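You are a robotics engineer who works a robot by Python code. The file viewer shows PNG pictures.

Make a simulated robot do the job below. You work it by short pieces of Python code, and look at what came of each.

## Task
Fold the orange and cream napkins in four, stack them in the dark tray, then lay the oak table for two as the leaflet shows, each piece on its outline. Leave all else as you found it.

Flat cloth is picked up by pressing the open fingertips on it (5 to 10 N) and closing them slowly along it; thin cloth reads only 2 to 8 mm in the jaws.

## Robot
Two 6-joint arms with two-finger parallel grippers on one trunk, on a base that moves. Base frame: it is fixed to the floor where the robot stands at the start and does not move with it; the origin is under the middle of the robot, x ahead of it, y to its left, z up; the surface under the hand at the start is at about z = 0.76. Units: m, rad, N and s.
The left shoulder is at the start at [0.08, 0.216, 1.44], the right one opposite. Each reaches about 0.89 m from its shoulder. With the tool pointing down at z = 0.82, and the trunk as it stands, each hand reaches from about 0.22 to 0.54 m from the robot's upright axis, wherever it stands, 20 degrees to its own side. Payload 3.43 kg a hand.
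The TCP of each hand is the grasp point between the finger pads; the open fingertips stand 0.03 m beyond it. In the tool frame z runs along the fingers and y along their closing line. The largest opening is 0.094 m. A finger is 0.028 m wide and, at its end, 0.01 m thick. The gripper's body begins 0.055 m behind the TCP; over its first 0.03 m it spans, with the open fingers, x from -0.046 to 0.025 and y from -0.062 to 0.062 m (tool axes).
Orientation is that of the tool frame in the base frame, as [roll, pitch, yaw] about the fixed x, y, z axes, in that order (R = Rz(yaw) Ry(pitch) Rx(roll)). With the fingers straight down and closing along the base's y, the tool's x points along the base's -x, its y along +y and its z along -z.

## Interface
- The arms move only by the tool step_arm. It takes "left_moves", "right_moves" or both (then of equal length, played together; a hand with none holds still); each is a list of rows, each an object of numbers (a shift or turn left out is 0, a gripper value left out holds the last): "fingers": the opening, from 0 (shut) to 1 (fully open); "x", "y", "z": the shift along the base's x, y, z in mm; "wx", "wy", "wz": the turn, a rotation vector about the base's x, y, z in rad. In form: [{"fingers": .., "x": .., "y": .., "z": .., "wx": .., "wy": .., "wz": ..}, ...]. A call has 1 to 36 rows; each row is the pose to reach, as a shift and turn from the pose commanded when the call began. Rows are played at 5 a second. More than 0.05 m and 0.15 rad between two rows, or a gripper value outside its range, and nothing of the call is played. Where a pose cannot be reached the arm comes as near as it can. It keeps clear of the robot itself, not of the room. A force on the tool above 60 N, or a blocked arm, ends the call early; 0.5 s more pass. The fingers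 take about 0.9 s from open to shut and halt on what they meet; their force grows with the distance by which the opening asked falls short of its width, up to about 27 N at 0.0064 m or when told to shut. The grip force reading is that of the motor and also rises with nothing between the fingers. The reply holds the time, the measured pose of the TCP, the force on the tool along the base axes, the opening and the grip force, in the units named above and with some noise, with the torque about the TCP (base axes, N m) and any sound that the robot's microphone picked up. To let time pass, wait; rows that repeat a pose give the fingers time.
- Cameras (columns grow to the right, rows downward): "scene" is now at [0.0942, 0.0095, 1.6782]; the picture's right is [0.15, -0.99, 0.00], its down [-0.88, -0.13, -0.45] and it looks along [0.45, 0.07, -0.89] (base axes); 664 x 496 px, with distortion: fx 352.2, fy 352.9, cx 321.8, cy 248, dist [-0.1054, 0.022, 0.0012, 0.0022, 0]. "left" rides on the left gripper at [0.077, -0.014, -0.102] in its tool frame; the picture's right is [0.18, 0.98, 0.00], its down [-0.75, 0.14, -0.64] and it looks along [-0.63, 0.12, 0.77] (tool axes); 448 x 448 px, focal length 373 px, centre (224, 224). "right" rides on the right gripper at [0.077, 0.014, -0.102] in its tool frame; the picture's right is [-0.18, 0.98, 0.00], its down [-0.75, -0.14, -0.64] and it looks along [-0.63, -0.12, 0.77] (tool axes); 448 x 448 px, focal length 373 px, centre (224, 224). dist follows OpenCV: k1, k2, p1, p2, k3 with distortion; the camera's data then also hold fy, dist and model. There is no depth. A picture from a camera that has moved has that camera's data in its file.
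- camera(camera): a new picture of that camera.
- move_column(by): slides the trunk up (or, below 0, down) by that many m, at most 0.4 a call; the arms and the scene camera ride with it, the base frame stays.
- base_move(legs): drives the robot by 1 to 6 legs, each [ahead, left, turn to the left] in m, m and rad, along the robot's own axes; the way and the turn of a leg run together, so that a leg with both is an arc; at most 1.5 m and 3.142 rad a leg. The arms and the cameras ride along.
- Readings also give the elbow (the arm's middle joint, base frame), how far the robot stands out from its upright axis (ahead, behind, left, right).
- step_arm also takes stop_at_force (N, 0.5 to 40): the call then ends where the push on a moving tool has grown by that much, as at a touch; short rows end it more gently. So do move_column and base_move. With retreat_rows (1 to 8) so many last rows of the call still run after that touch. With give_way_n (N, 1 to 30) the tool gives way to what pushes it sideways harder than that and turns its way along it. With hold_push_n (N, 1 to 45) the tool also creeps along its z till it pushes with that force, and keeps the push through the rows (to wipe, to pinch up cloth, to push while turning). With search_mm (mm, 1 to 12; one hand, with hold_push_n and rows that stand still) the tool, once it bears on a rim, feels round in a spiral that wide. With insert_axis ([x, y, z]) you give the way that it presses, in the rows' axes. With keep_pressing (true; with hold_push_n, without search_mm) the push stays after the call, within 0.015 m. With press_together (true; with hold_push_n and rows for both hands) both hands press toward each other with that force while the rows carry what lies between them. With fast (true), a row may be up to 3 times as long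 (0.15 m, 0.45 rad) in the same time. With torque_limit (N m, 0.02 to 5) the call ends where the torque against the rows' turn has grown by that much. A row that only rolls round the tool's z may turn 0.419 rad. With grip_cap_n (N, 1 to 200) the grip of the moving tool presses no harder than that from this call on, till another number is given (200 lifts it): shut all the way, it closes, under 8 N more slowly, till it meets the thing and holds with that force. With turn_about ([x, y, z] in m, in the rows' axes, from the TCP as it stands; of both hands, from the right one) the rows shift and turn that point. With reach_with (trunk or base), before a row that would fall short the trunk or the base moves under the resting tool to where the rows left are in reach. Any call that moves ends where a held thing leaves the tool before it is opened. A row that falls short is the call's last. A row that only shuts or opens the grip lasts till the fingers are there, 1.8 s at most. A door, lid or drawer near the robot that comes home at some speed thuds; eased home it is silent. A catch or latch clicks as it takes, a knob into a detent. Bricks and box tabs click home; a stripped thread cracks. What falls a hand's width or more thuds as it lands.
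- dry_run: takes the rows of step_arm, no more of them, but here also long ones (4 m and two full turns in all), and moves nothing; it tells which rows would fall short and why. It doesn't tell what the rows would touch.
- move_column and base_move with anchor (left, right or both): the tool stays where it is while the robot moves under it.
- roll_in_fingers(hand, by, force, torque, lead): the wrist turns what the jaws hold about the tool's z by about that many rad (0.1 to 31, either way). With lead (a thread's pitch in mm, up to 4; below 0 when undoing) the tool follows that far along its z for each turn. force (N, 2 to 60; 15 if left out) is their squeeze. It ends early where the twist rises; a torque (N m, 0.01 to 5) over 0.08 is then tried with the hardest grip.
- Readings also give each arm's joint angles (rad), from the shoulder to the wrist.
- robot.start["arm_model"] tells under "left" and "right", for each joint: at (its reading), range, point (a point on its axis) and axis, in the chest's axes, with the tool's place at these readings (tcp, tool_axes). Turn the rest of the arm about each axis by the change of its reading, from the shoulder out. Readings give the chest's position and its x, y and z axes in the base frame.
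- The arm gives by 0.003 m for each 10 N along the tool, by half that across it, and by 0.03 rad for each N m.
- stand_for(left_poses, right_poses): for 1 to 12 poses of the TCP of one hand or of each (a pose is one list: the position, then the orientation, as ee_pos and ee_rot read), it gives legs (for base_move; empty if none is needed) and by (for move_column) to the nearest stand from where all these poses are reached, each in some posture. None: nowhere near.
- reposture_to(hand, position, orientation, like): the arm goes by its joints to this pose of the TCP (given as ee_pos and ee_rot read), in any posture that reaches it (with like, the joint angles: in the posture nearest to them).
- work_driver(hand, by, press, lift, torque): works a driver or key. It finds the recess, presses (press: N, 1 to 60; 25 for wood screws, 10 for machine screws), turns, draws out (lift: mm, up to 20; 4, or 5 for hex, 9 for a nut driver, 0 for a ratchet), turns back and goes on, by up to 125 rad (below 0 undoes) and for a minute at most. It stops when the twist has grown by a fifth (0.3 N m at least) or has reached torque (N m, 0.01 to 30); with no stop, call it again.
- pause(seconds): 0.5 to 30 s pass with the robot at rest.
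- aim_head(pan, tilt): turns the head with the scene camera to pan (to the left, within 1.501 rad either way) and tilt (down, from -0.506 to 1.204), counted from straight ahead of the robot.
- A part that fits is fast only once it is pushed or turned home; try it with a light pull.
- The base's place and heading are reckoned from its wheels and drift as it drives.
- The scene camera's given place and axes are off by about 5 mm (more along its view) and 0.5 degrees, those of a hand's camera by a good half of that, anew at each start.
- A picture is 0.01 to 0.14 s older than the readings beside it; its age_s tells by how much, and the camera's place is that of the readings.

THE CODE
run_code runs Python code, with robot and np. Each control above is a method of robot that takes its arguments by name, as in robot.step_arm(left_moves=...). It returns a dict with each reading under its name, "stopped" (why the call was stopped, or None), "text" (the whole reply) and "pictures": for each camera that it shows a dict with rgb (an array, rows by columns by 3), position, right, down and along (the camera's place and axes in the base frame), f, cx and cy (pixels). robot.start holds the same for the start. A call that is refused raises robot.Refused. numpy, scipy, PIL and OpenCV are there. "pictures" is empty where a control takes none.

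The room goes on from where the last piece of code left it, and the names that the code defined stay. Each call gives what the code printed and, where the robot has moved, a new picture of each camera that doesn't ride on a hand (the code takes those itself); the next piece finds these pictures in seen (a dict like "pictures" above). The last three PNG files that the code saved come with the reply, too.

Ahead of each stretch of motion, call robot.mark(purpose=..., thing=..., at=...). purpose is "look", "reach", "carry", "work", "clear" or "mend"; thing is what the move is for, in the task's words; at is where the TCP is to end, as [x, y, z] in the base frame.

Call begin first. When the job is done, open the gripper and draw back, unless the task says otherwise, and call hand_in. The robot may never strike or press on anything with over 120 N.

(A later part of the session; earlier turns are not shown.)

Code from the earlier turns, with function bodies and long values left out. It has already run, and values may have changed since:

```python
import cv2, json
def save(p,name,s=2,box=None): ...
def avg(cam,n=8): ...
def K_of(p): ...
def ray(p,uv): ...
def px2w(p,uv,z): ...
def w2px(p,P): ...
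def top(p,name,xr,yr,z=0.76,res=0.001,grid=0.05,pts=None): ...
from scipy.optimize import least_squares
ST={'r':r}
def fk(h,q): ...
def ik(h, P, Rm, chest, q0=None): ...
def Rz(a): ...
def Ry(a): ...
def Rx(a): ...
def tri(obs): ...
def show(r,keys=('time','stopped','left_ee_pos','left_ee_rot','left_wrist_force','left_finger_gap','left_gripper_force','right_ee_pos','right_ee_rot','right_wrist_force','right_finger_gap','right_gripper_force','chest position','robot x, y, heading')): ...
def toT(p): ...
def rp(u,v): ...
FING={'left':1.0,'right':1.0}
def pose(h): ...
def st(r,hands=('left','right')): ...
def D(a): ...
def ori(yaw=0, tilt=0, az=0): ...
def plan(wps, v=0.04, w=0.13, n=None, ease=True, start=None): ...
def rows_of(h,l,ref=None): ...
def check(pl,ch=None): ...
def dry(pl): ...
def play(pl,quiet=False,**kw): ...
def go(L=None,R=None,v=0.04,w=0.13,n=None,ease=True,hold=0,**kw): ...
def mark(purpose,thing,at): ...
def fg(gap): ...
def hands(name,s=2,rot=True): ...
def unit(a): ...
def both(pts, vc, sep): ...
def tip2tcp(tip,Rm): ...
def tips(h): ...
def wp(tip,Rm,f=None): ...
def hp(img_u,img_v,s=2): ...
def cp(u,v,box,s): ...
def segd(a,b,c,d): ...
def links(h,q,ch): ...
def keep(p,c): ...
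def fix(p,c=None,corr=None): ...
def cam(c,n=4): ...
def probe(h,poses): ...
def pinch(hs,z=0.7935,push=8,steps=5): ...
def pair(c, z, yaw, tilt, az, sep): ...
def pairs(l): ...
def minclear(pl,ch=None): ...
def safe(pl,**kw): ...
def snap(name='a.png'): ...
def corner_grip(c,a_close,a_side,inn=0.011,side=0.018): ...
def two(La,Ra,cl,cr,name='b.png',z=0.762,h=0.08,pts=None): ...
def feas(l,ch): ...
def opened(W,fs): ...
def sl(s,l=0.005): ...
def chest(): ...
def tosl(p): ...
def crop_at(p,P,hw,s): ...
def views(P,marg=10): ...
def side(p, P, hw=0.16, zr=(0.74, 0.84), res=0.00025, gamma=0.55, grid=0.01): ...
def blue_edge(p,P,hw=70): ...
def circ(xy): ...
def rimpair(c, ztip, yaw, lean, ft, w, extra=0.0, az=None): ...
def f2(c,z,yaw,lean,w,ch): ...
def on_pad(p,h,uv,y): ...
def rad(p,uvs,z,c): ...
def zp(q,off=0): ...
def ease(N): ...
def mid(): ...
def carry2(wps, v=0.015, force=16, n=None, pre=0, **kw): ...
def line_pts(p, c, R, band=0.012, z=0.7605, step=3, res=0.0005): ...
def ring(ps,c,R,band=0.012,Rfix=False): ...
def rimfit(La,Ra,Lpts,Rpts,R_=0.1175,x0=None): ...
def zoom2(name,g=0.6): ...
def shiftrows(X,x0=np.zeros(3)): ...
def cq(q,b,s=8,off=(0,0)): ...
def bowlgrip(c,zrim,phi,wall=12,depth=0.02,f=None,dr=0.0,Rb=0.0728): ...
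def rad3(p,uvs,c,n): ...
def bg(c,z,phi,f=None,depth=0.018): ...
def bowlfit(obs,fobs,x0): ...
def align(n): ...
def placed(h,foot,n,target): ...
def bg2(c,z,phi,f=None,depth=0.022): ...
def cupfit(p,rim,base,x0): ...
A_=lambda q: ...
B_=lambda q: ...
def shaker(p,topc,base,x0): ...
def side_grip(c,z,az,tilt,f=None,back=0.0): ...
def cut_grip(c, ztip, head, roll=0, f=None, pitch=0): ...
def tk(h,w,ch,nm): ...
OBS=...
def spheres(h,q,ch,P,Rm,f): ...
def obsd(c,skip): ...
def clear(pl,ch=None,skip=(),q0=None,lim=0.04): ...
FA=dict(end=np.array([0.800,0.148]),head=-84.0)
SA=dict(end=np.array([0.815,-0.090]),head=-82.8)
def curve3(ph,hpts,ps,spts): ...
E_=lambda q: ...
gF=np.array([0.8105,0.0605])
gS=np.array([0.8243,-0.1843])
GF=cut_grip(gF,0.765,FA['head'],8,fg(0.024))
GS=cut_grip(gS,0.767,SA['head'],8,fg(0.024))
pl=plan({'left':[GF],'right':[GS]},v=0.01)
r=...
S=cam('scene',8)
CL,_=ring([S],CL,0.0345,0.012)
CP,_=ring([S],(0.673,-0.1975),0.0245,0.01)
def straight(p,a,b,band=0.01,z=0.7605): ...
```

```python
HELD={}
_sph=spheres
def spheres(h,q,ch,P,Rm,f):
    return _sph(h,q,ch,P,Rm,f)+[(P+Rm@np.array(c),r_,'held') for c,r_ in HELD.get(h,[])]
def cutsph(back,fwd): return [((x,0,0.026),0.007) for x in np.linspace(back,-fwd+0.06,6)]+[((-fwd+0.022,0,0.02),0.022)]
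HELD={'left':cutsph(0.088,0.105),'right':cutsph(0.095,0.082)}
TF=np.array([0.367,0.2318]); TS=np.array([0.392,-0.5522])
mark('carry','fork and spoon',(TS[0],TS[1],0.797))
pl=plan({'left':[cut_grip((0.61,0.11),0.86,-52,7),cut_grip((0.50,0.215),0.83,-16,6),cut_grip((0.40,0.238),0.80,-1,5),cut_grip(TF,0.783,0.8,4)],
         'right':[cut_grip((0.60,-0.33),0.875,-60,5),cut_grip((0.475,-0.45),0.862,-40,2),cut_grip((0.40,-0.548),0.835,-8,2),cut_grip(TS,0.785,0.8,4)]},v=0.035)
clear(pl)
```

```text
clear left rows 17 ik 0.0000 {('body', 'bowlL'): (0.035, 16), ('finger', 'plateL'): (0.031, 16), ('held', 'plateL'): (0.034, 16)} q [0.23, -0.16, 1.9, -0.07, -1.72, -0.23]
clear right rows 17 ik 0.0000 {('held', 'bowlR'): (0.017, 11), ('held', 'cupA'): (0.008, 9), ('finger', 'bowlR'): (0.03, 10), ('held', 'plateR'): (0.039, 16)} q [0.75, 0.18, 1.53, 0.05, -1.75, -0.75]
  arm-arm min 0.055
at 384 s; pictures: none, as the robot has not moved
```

```python
pl=plan({'left':[cut_grip((0.61,0.11),0.86,-52,7),cut_grip((0.50,0.215),0.83,-16,6),cut_grip((0.40,0.238),0.80,-1,5),cut_grip(TF,0.783,0.8,4)],
         'right':[cut_grip((0.58,-0.30),0.878,-45,5),cut_grip((0.445,-0.43),0.872,-8,2,pitch=4),cut_grip((0.39,-0.548),0.845,0,2,pitch=2),cut_grip(TS,0.785,0.8,4)]},v=0.035)
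clear(pl); r=safe(pl)
La,Ra=hands('h.png')
S=cam('scene',8); save(S,'s.png',2)
```

```text
clear left rows 17 ik 0.0000 {('body', 'bowlL'): (0.035, 16), ('finger', 'plateL'): (0.031, 16), ('held', 'plateL'): (0.034, 16)} q [0.23, -0.16, 1.9, -0.07, -1.72, -0.23]
clear right rows 17 ik 0.0000 {('held', 'bowlR'): (0.026, 10), ('finger', 'bowlR'): (0.032, 11), ('held', 'plateR'): (0.039, 16)} q [0.75, 0.18, 1.53, 0.05, -1.75, -0.75]
  arm-arm min 0.051
t=388.3 stopped=None chest=[0.002, -0.07, 1.364, 0.008]
  L p=[0.3661, 0.2294, 0.8137] z=[0.001, 0.072, -0.997] y=[-0.013, 0.997, 0.072] F=[-0.4, 0.9, 1.7] M=[-0.43, -0.03, 0.06] gap=0.0070 grip=27.0 elbowz=1.00
  R p=[0.3921, -0.5535, 0.8148] z=[0.001, 0.067, -0.998] y=[-0.017, 0.998, 0.067] F=[0.1, 0.4, -0.3] M=[0.04, 0.32, 0.13] gap=0.0060 grip=27.0 elbowz=1.01
at 388 s; pictures: scene, h.png, s.png
```

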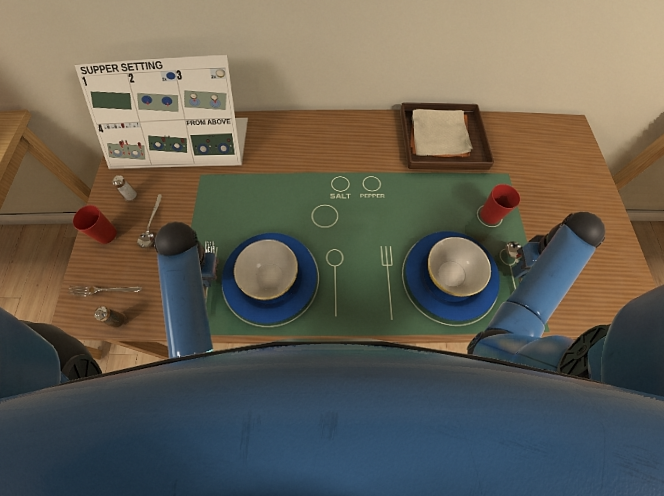

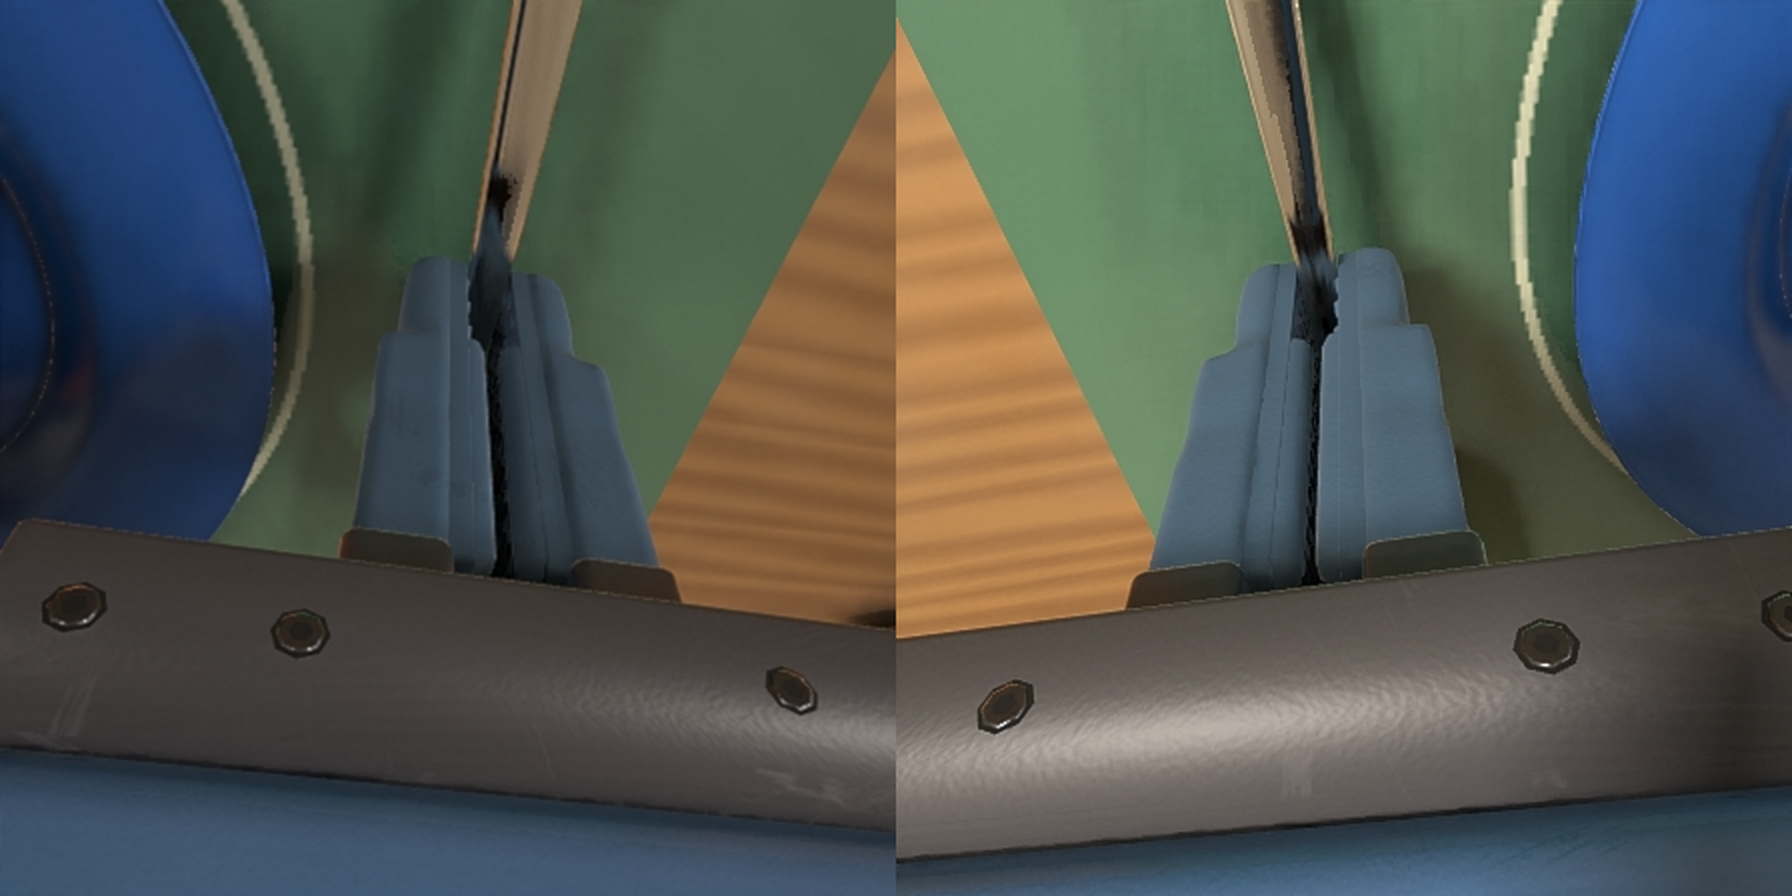

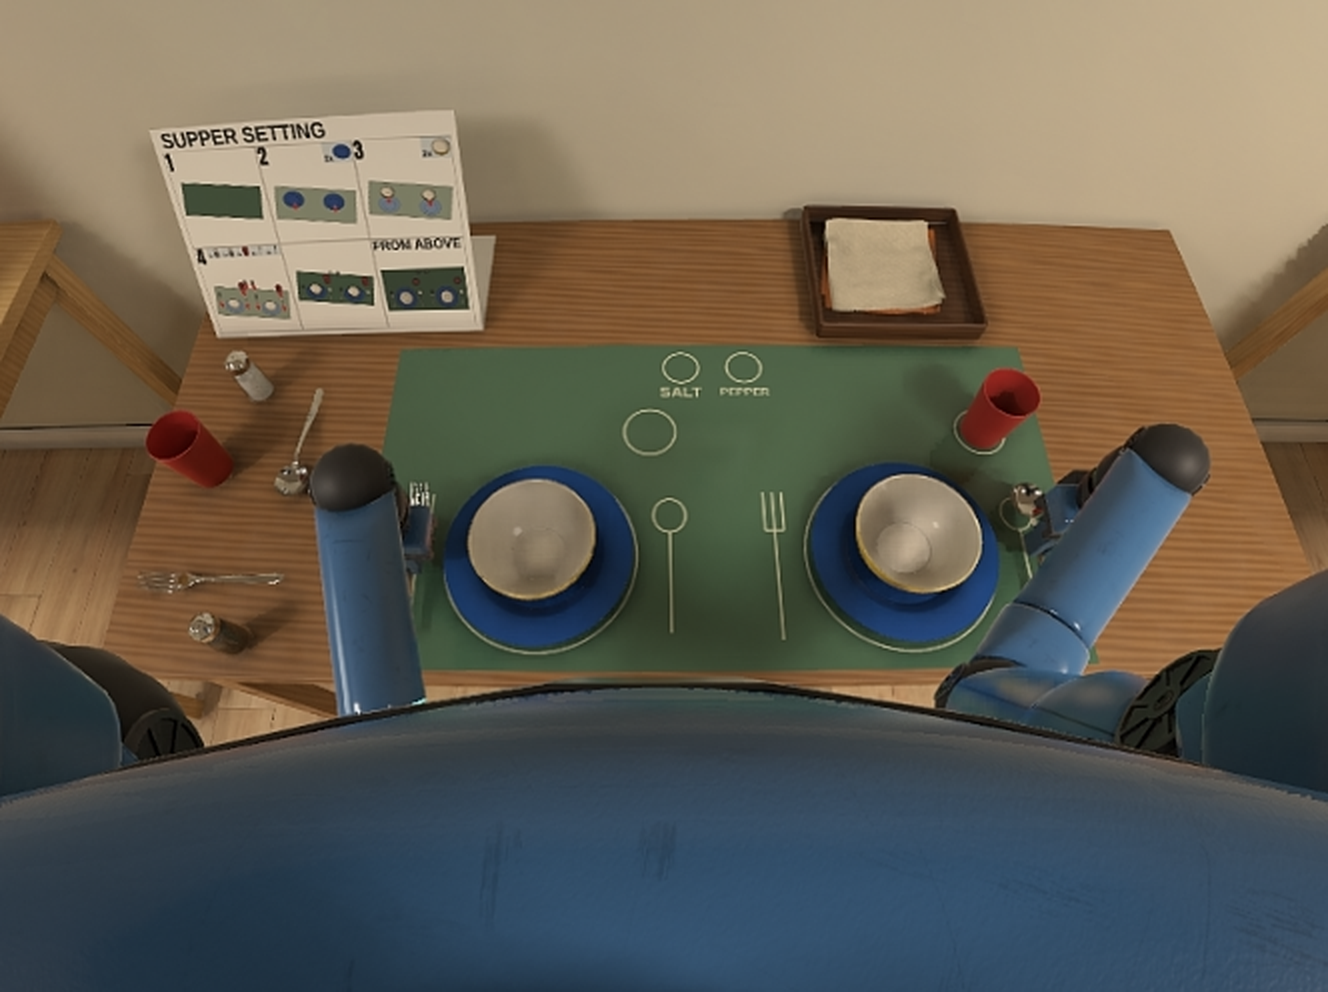

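```python
SG=S; save(S,'c14.png',8,(55,165,185,340))
```

```text
at 388 s; pictures: c14.png
```

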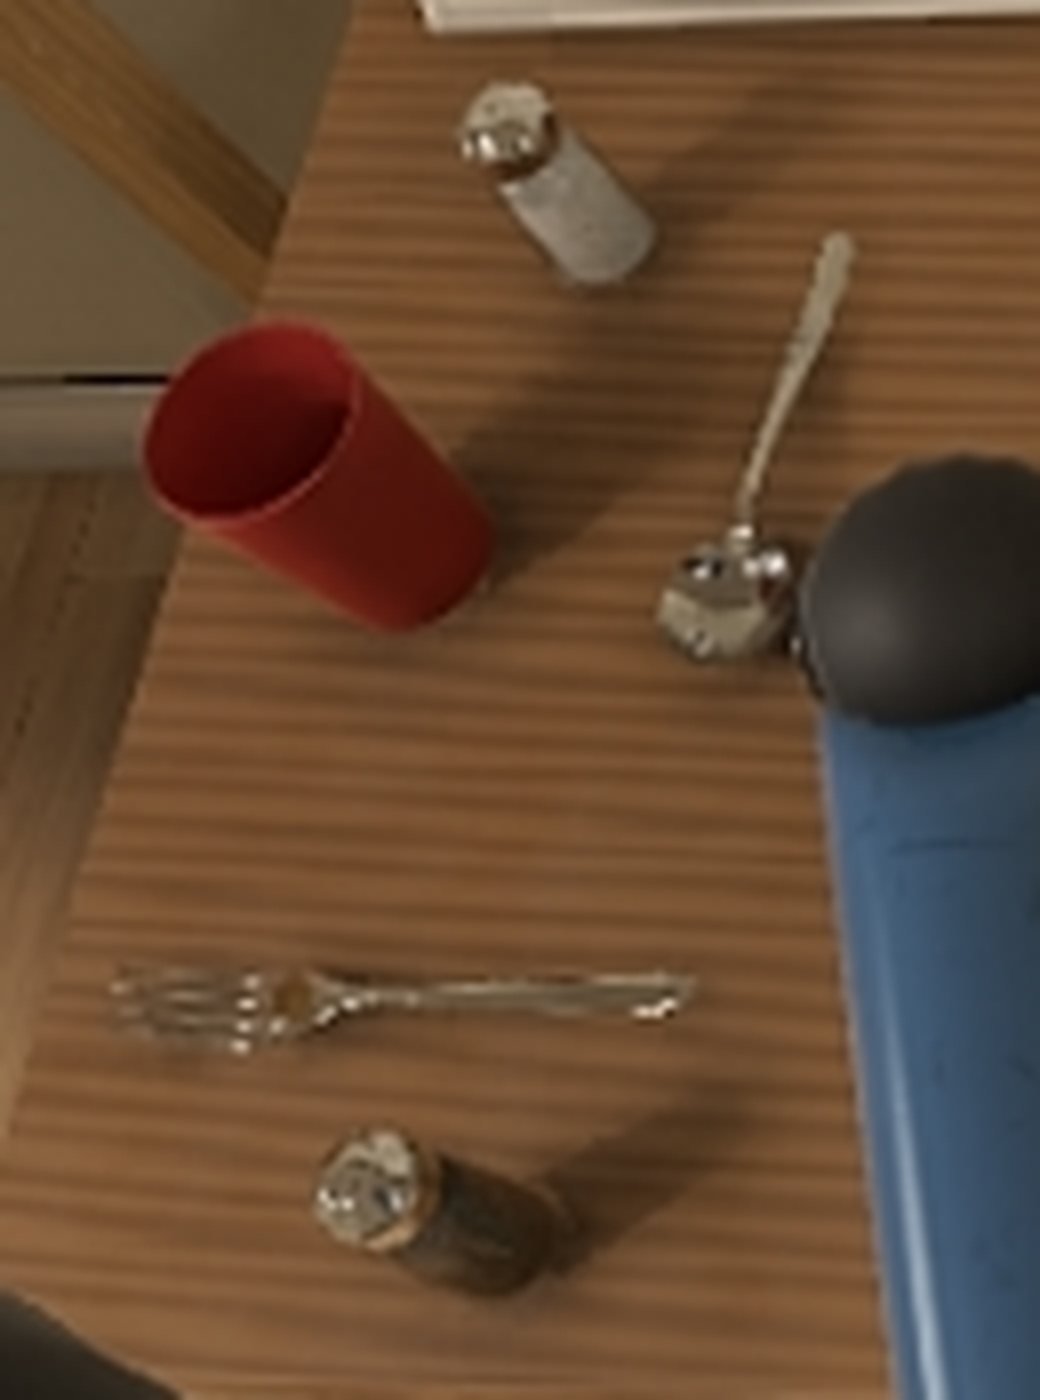

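```python
G_=lambda q:cq(q,(55,165),8)
cBq=cupfit(SG,[G_(q) for q in [(285,322),(215,345),(162,400),(145,460),(170,505),(220,522),(285,500),(338,445),(353,390),(330,338)]],[G_(q) for q in [(370,625),(410,630),(460,600),(493,550)]],[0.51,0.54,0.87,0.036,0.027])
sa=shaker(SG,G_((506,125)),[G_(q) for q in [(575,283),(610,287),(645,258),(657,232)]],[0.635,0.495,0.85,0.02])
pe=shaker(SG,G_((368,1182)),[G_(q) for q in [(490,1302),(530,1295),(568,1255),(572,1215)]],[0.28,0.45,0.85,0.02])
for nm,pts in (('forkB',[((695,992),0.764),((400,997),0.774),((245,1012),0.764),((112,1003),0.779)]),('spoonB',[((840,233),0.764),((755,480),0.778),((722,602),0.776),((705,660),0.779)])):
    W=np.array([px2w(SG,G_(q),z) for q,z in pts]); d=W[2]-W[0]; print(nm,np.round(W,4).tolist(),'dir %.1f'%np.degrees(np.arctan2(d[1],d[0])))
OBS.update(cupB=(cBq[0],cBq[1],0.038,0.861),salt=(sa[0],sa[1],0.021,0.84),pepper=(pe[0],pe[1],0.021,0.84))
WL=cut_grip(TF,0.7648,0.8,4); WR=cut_grip(TS,0.7668,0.8,4)
mark('carry','fork and spoon',WR[0])
r=go(L=[WL],R=[WR],v=0.006)
mark('clear','fork and spoon',WR[0]+np.array([0,0,0.04]))
rows=[{'fingers':fg(0.013)},{'fingers':fg(0.02)},{'fingers':fg(0.024)}]
r=robot.step_arm(left_moves=rows,right_moves=rows); FING['left']=FING['right']=fg(0.024); st(r); HELD={}
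La,Ra=hands('h.png')
for az in (30,50,70,90):
    pl={'left':[cut_grip(TF,0.82,0.8,4,0.3),side_grip(pe,0.805,az,40,0.7,0.08),side_grip(pe,0.805,az,40,0.7)]}
    print(az,robot.dry_run(left_moves=rows_of('left',pl['left']))['text'][:200]); clear(pl,skip=('pepper',))
```

```text
cup [0.5075 0.5428 0.8587 0.0352 0.028 ] 1.0
shaker [0.6354 0.5031 0.8345 0.0189] 0.9
shaker [0.2706 0.4468 0.8408 0.0191] 0.9
forkB [[0.3519, 0.402, 0.764], [0.345, 0.4963, 0.774], [0.3418, 0.5564, 0.764], [0.3392, 0.5933, 0.779]] dir 93.8
spoonB [[0.6362, 0.4118, 0.764], [0.5284, 0.4132, 0.778], [0.4836, 0.4158, 0.776], [0.461, 0.4153, 0.779]] dir 178.5
t=389.8 stopped=None chest=[0.001, -0.07, 1.364, 0.008]
  L p=[0.3671, 0.2297, 0.7959] z=[-0.001, 0.068, -0.998] y=[-0.015, 0.998, 0.068] F=[-1.1, 0.1, 7.1] M=[-0.23, 0.04, 0.09] gap=0.0070 grip=27.2 elbowz=1.00
  R p=[0.3919, -0.5557, 0.7968] z=[0.001, 0.067, -0.998] y=[-0.017, 0.998, 0.067] F=[0.1, 1.4, -0.7] M=[0.04, 0.2, 0.13] gap=0.0060 grip=26.4 elbowz=1.01
t=391.4 stopped=None chest=[0.002, -0.07, 1.364, 0.008]
  L p=[0.3677, 0.2298, 0.794] z=[-0.003, 0.067, -0.998] y=[-0.014, 0.998, 0.067] F=[-0.7, 0.2, 4.4] M=[-0.2, -0.06, 0.15] gap=0.0240 grip=0.0 elbowz=1.00
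  R p=[0.3923, -0.5552, 0.7967] z=[-0.006, 0.073, -0.997] y=[-0.009, 0.997, 0.074] F=[0.2, 0.6, 0.0] M=[0.19, 0.16, 0.16] gap=0.0240 grip=0.1 elbowz=1.01
30 left hand would fall short: row 2, 3 (row 2: the arm would meet the robot's body; short by 0.168 m and 0.593 rad; the last pose is in reach with the trunk moved by 0.1 m; with reach_with the robot loo
clear left rows 3 ik 0.0000 {} q [1.25, -0.29, 1.84, 0.52, -1.05, -0.88]
50 left hand would fall short: row 2, 3 (row 2: the arm would meet the robot's body; short by 0.146 m and 0.716 rad; the last pose is in reach with the trunk moved by -0.25 m; with reach_with the robot l
clear left rows 3 ik 0.0000 {} q [1.07, -0.35, 1.88, 0.18, -0.85, -0.28]
70 left hand would fall short: row 2, 3 (row 2: the arm would meet the robot's body; short by 0.119 m and 0.785 rad; the last pose is in reach with the trunk moved by -0.25 m; with reach_with the robot l
clear left rows 3 ik 0.0000 {} q [0.87, -0.34, 1.88, -0.28, -0.89, 0.45]
90 left hand would fall short: row 2, 3 (row 2: the arm would meet the robot's body; short by 0.067 m and 0.576 rad; the last pose is in reach with the trunk moved by 0.05 m; with reach_with the robot lo
clear left rows 3 ik 0.0000 {} q [0.72, -0.27, 1.82, -0.57, -1.11, 0.99]
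at 391 s; pictures: scene, h.png
```

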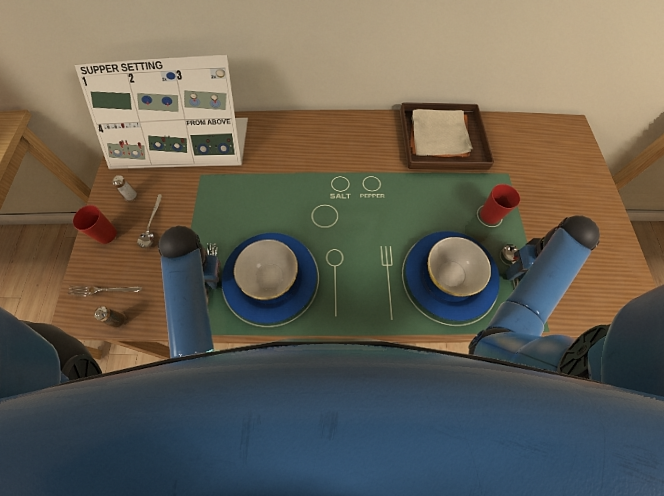

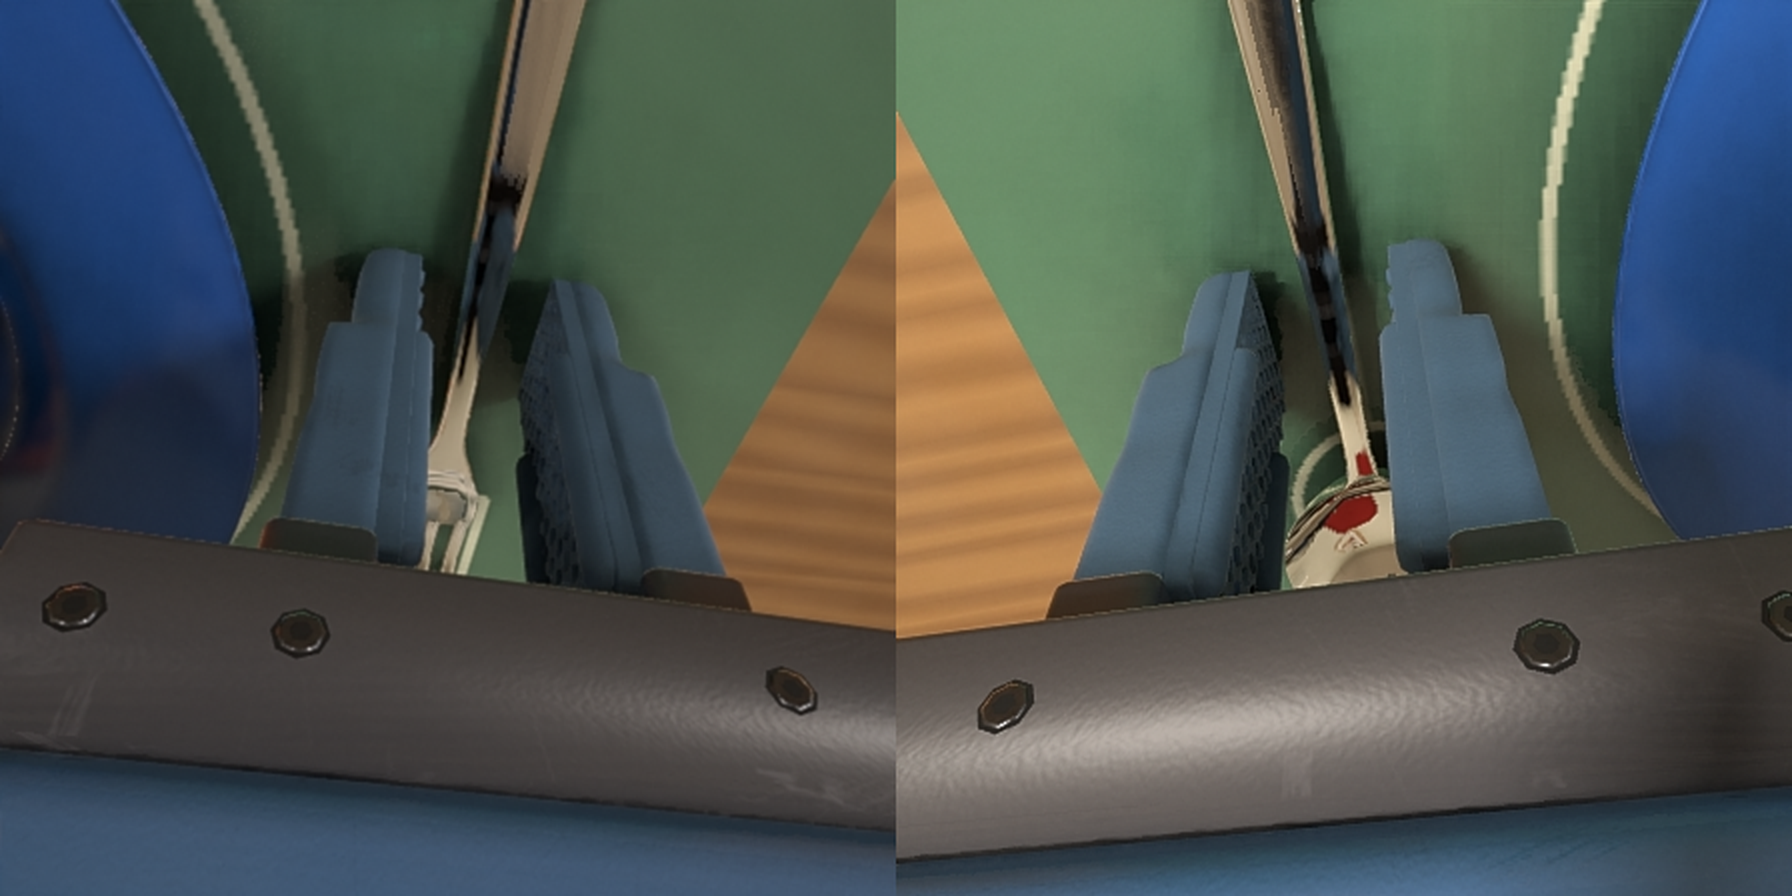

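```python
for t in (36,28,20):
    o=[]
    for az in (-60,-40,-20,0,30,60,90,110,130):
        l=[cut_grip(TF+np.array([0,0.02]),0.83,0.8,4,0.3),side_grip((0.34,0.40),0.90,az/2,t/2,0.7),side_grip(pe,0.805,az,t,0.7,0.07),side_grip(pe,0.805,az,t,0.7)]
        tx=robot.dry_run(left_moves=rows_of('left',l))['text']; o.append('%d:%s'%(az,'ok' if 'every row' in tx else tx[28:75].split('(')[0].strip()+('B' if 'body' in tx else 'R')))
    print(t,o)
for t in (20,28,36): tk('left',side_grip(CP,0.805,-30,t),chest(),'place %d'%t); tk('left',side_grip(CP,0.805,-30,t),(0,-0.07,1.30,0),'  low')
```

```text
36 ['-60:row 3, 4R', '-40:ok', '-20:ok', '0:ok', '30:row 3, 4B', '60:row 3, 4B', '90:row 3, 4B', '110:ok', '130:ok']
28 ['-60:row 3R', '-40:ok', '-20:ok', '0:ok', '30:row 3, 4B', '60:row 3, 4B', '90:row 3, 4B', '110:ok', '130:ok']
20 ['-60:row 3R', '-40:ok', '-20:ok', '0:ok', '30:ok', '60:row 3, 4B', '90:ok', '110:ok', '130:ok']
place 20   l e=0.029 q=[-0.53, 0.92, 0.22, 0.0, -0.71, -0.0] elbow=[0.35, -0.01, 1.17]
  low      l e=0.002 q=[-0.52, 1.01, 0.22, 0.0, -0.87, -0.0] elbow=[0.36, -0.02, 1.14]
place 28   l e=0.016 q=[-0.53, 0.89, 0.22, 0.0, -0.59, -0.0] elbow=[0.34, -0.01, 1.17]
  low      l e=0.000 q=[-0.52, 0.78, 0.64, 0.0, -0.93, -0.0] elbow=[0.32, 0.0, 1.07]
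place 36   l e=0.006 q=[-0.53, 0.86, 0.22, 0.0, -0.44, -0.0] elbow=[0.34, -0.0, 1.16]
  low      l e=0.000 q=[-0.52, 0.67, 0.8, 0.0, -0.84, -0.0] elbow=[0.3, 0.02, 1.04]
at 391 s; pictures: scene
```

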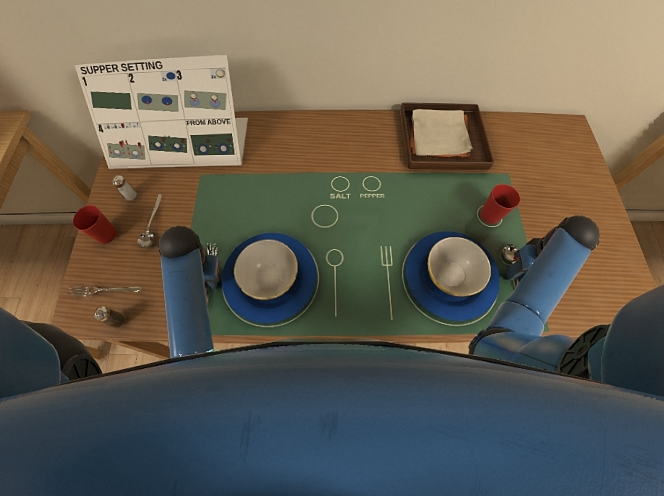

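```python
TI=44; ZS=0.812
tk('left',side_grip(CP,ZS,-30,TI),chest(),'place')
pL,RL=pose('left'); pR,RR=pose('right'); up=np.array([0,0,1.])
PG=side_grip(pe,ZS,-12,TI,fg(0.07),0.075)
pl=plan({'left':[(pL+up*0.035,RL,fg(0.024)),wp((0.365,0.30,0.86),ori(-2,12,-5),fg(0.04)),wp((0.31,0.44,0.885),ori(-8,30,-10),fg(0.06)),PG],
         'right':[(pR+up*0.035,RR,fg(0.024)),wp((0.375,-0.57,0.845),ori(0,8,-10),0.5),wp((0.34,-0.59,0.88),ori(-8,12,-20),0.8),wp((0.31,-0.60,0.89),ori(-12,14,-25),1.0)]},v=0.035)
clear(pl); dry(pl)
```

```text
place      l e=0.000 q=[-0.53, 0.72, 0.46, 0.0, -0.41, -0.0] elbow=[0.31, 0.01, 1.12]
clear left rows 12 ik 0.0000 {('body', 'bowlL'): (0.031, 0), ('finger', 'plateL'): (0.019, 0), ('finger', 'pepper'): (0.023, 10)} q [1.56, -0.04, 1.77, 0.78, -1.83, -1.61]
clear right rows 12 ik 0.0000 {('finger', 'plateR'): (0.029, 0)} q [1.04, 0.01, 2.04, 0.14, -1.85, -0.77]
  arm-arm min 0.319
every row is in reach
at 391 s; pictures: scene
```

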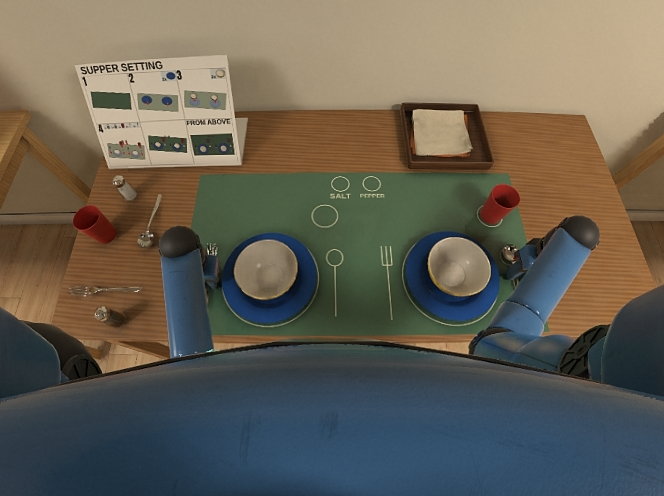

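```python
pl=plan({'left':[(pL+up*0.035,RL,fg(0.024)),wp((0.365,0.30,0.86),ori(-2,12,-5),fg(0.04)),wp((0.31,0.44,0.89),ori(-8,30,-10),fg(0.06)),PG],
         'right':[(pR+up*0.035,RR,fg(0.024)),wp((0.375,-0.57,0.845),ori(0,8,-10),0.5),wp((0.34,-0.59,0.88),ori(-8,12,-20),0.8),wp((0.31,-0.60,0.89),ori(-12,14,-25),1.0)]},v=0.028,w=0.11)
mark('reach','pepper',(pe[0],pe[1],ZS))
r=safe(pl)
La,Ra=hands('h.png')
S=cam('scene',8); save(S,'s.png',2)
```

```text
t=395.0 stopped=None chest=[0.002, -0.07, 1.364, 0.008]
  L p=[0.2191, 0.4575, 0.8662] z=[0.682, -0.144, -0.717] y=[0.208, 0.978, 0.001] F=[-0.9, 0.6, 2.8] M=[-0.14, 0.27, 0.02] gap=0.0704 grip=0.1 elbowz=1.00
  R p=[0.3034, -0.5968, 0.9189] z=[0.22, -0.105, -0.97] y=[0.209, 0.976, -0.058] F=[1.3, 1.0, -0.5] M=[-0.11, 0.54, -0.15] gap=0.0920 grip=0.0 elbowz=1.00
at 395 s; pictures: scene, h.png, s.png
```

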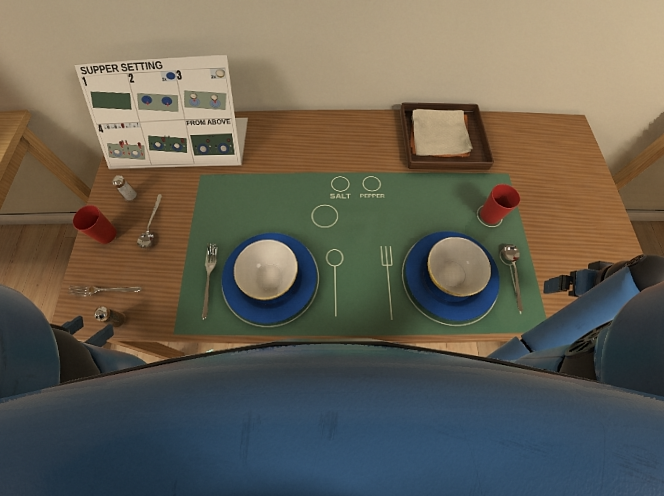

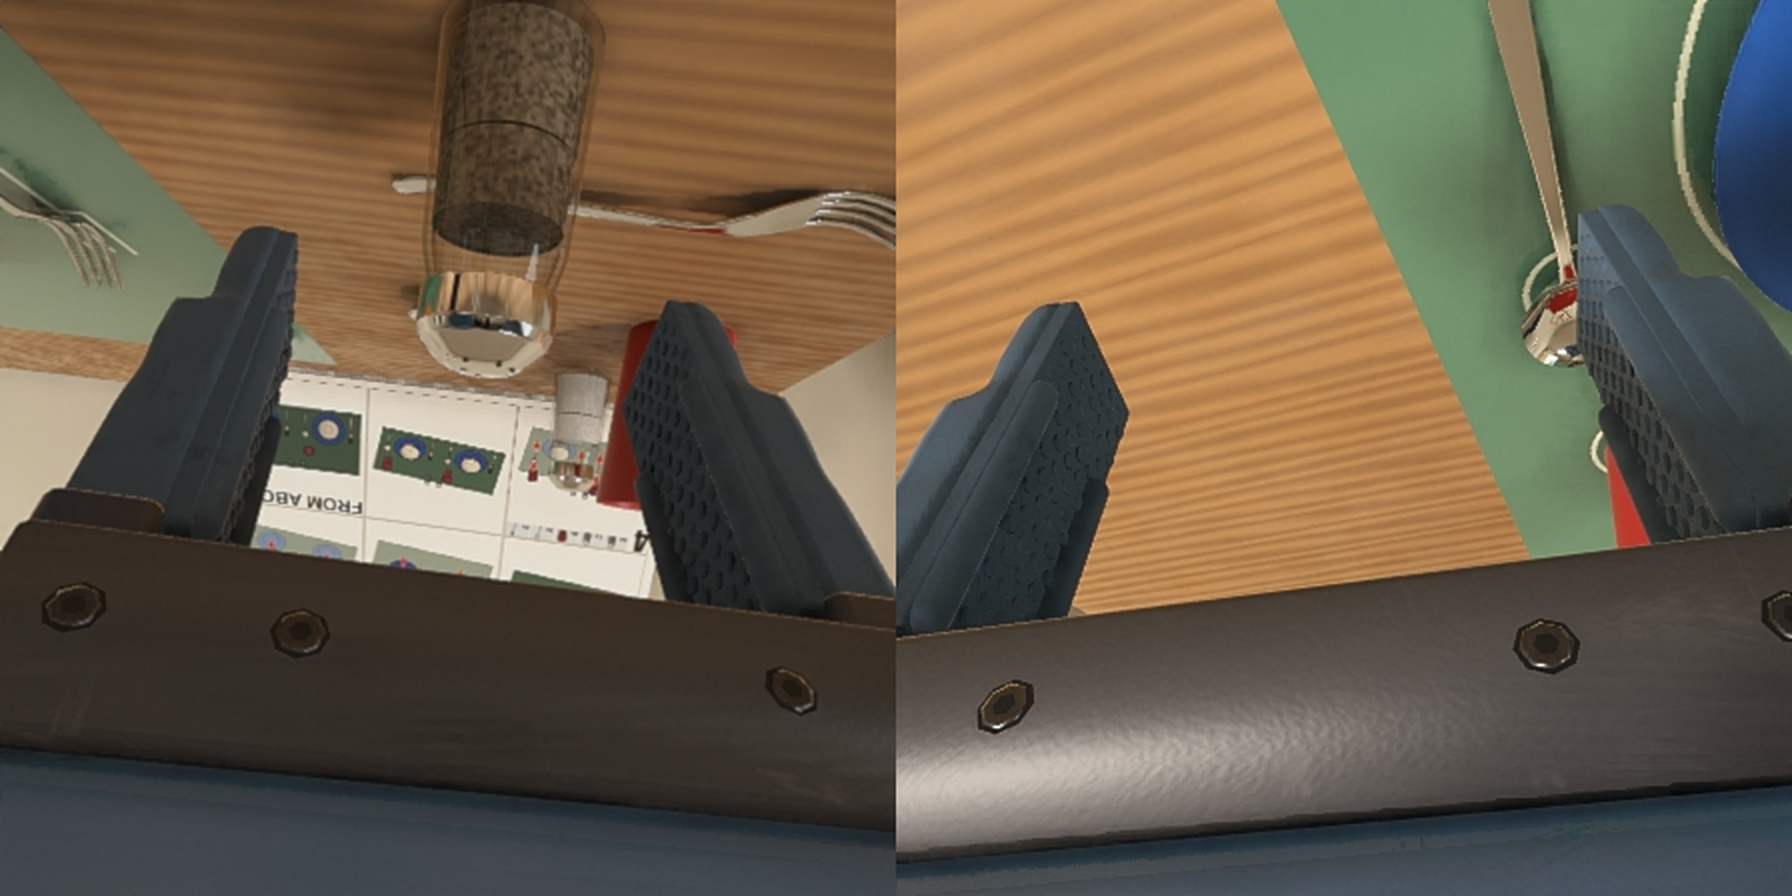

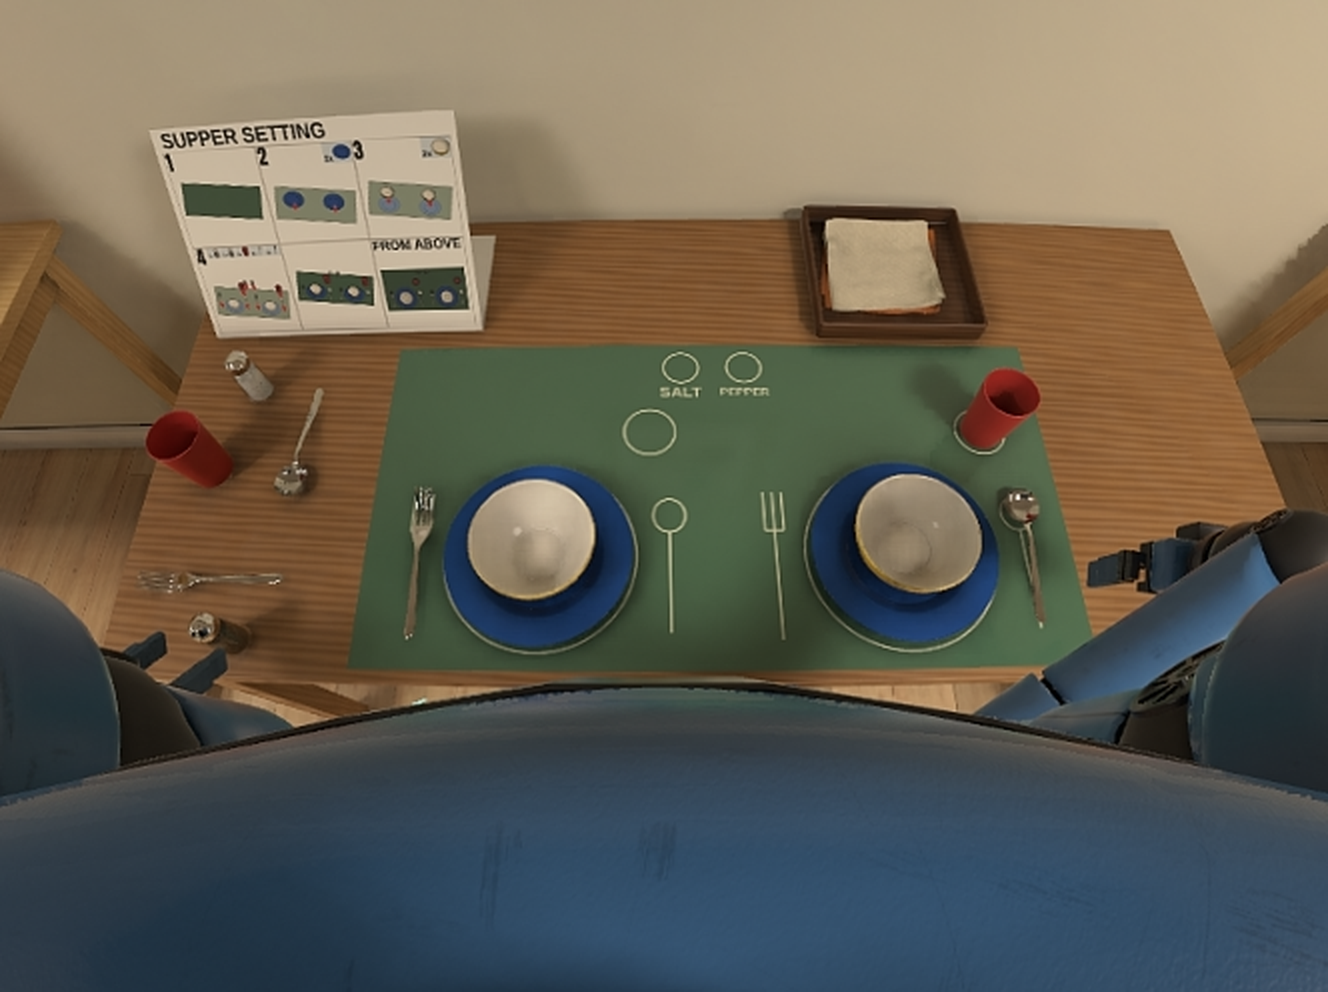

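```python
print(tri([(La,hp(483,368)),(SG,G_((368,1182)))]))
print('base',px2w(La,hp(521,38),0.762))
print('salt top',tri([(La,hp(573,490)),(SG,G_((506,125)))]))
print('fork end',tri([(La,hp(392,184)),(SG,G_((695,992)))]))
for z in (0.765,0.79,0.812,0.83): print(z,np.round(w2px(La,np.array([[pe[0],pe[1],z]]))[0]*2+0.5,0))
```

```text
(array([0.27061838, 0.45127606, 0.84257668]), [array([-6.8, -6.4]), array([-2. , -0.7])])
base [0.26597202 0.4543945  0.762     ]
salt top (array([0.63338243, 0.50527674, 0.84110376]), [array([-3.1, -2.8]), array([-2.3, -0.7])])
fork end (array([0.35453155, 0.40659606, 0.75923213]), [array([-1.8, -2. ]), array([-0.6, -0.4])])
0.765 [490.  59.]
0.79 [478. 151.]
0.812 [467. 234.]
0.83 [458. 304.]
at 395 s; pictures: none, as the robot has not moved
```

```python
P,Rm=pose('left'); g=ST['r']['left_finger_gap']
pr=w2px(La,np.array([P+Rm@np.array([0.014,s*g/2,0.03]) for s in (-1,1)]))*2+0.5; print(pr)
LB=np.array([(297+667)/2,(233+301)/2])-pr.mean(0); print('bias',LB)
X,_=tri([(La,hp(483-LB[0],368)),(SG,G_((368,1182)))]); Xb=px2w(La,hp(521-LB[0],38),0.762); print(X,Xb)
pe2=np.array([0.270,(X[1]+Xb[1])/2]); print(pe2)
G=side_grip(pe2,ZS,-12,TI,fg(0.062))
mark('reach','pepper',G[0])
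pl=plan({'left':[G]},v=0.018); clear(pl,skip=('pepper',)); r=safe(pl)
if r:
    r=robot.step_arm(left_moves=[{'fingers':0.0}],grip_cap_n=14); FING['left']=0; st(r,('left',))
La,Ra=hands('h.png')
```

```text
[[299.696304   233.52447203]
 [661.0105661  296.67471883]]
bias [1.64656495 1.90040457]
[0.27054603 0.45100094 0.84272573] [0.26601527 0.45398373 0.762     ]
[0.27       0.45249234]
clear left rows 6 ik 0.0000 {} q [1.41, -0.04, 1.6, 0.77, -1.6, -1.62]
t=396.7 stopped=None chest=[0.001, -0.07, 1.364, 0.008]
  L p=[0.2705, 0.4528, 0.8119] z=[0.675, -0.147, -0.723] y=[0.209, 0.978, -0.004] F=[-1.7, -0.8, 3.5] M=[-0.01, 0.28, 0.08] gap=0.0624 grip=0.1 elbowz=1.00
t=398.1 stopped=None chest=[0.002, -0.07, 1.364, 0.008]
  L p=[0.2706, 0.4528, 0.8122] z=[0.675, -0.147, -0.723] y=[0.209, 0.978, -0.004] F=[-1.9, -1.2, 3.1] M=[-0.05, 0.13, 0.08] gap=0.0401 grip=12.8 elbowz=1.00
at 398 s; pictures: scene, h.png
```

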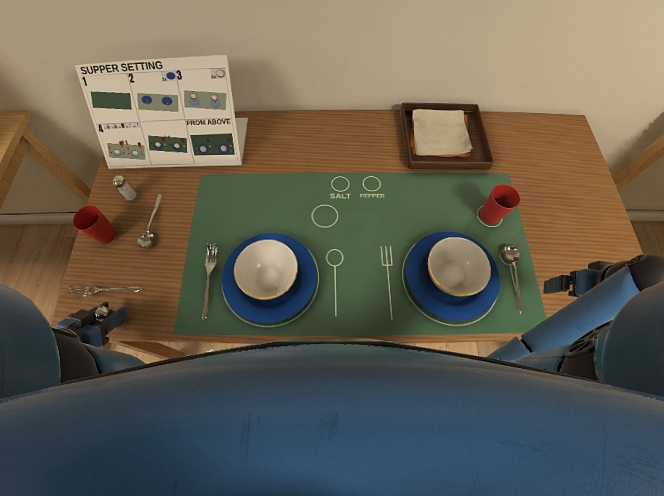

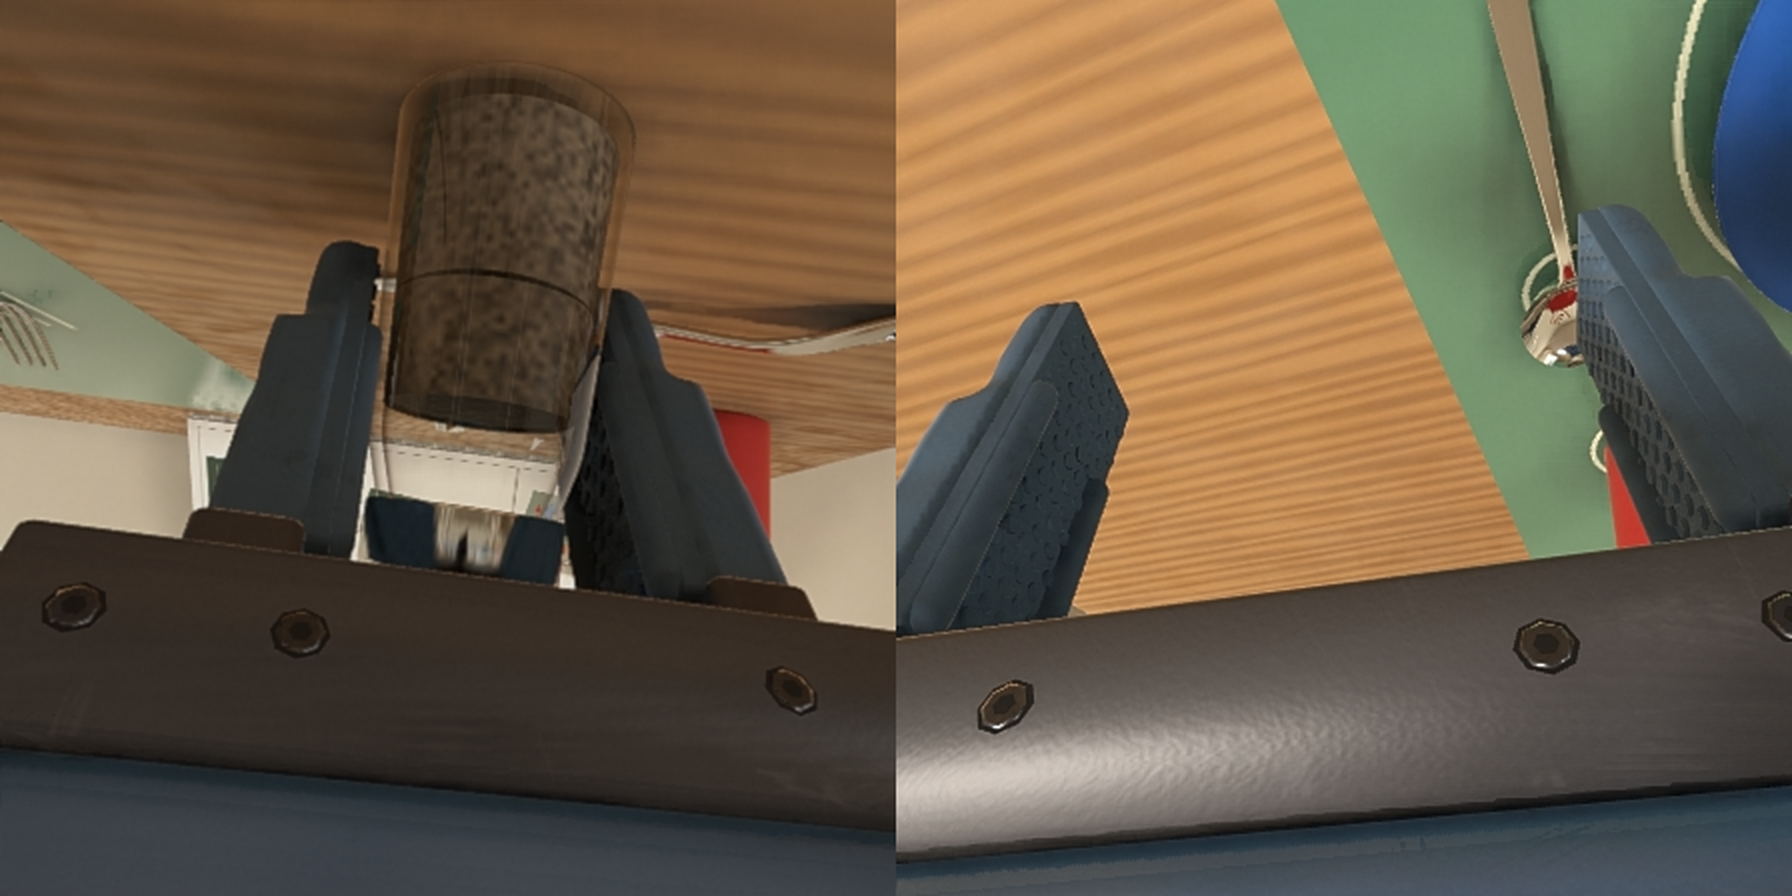

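```python
bs=[hp(*q) for q in [(400,105),(440,72),(500,61),(570,72),(620,105),(635,135)]]
s=least_squares(lambda x: rad(La,bs,0.7605,x[:2])-x[2],[*pe2,0.021]); print(np.round(s.x,4))
P,Rm=pose('left'); offl=(s.x[:2]-P[:2])@unit(-12)[:2]; print('ahead of TCP',offl)
HELD={'left':[(tuple(Rm.T@np.array([0,0,z-ZS])),0.022) for z in (0.783,0.80,0.82)]}
tg=CP-unit(-30)[:2]*np.clip(offl,-0.005,0.005)
mark('carry','pepper',(tg[0],tg[1],ZS))
pl=plan({'left':[side_grip(pe2+np.array([0.01,0]),0.85,-12,TI),side_grip((0.43,0.39),0.875,-14,TI),side_grip((0.57,0.17),0.882,-20,TI),side_grip((0.655,-0.13),0.852,-28,TI),side_grip(tg,0.824,-30,TI)]},v=0.035)
clear(pl,skip=('pepper',)); r=safe(pl)
La,Ra=hands('h.png')
```

```text
[0.2699 0.4535 0.021 ]
ahead of TCP -0.0008334249548101479
clear left rows 26 ik 0.0000 {('cam', 'bowlL'): (0.033, 17)} q [-0.53, 0.67, 0.59, 0.0, -0.49, -0.0]
t=403.8 stopped=None chest=[0.002, -0.07, 1.364, 0.008]
  L p=[0.6756, -0.1972, 0.8241] z=[0.606, -0.35, -0.714] y=[0.502, 0.865, 0.001] F=[-1.7, -1.3, 0.2] M=[0.07, -0.08, 0.09] gap=0.0400 grip=12.0 elbowz=1.10
at 404 s; pictures: scene, h.png
```

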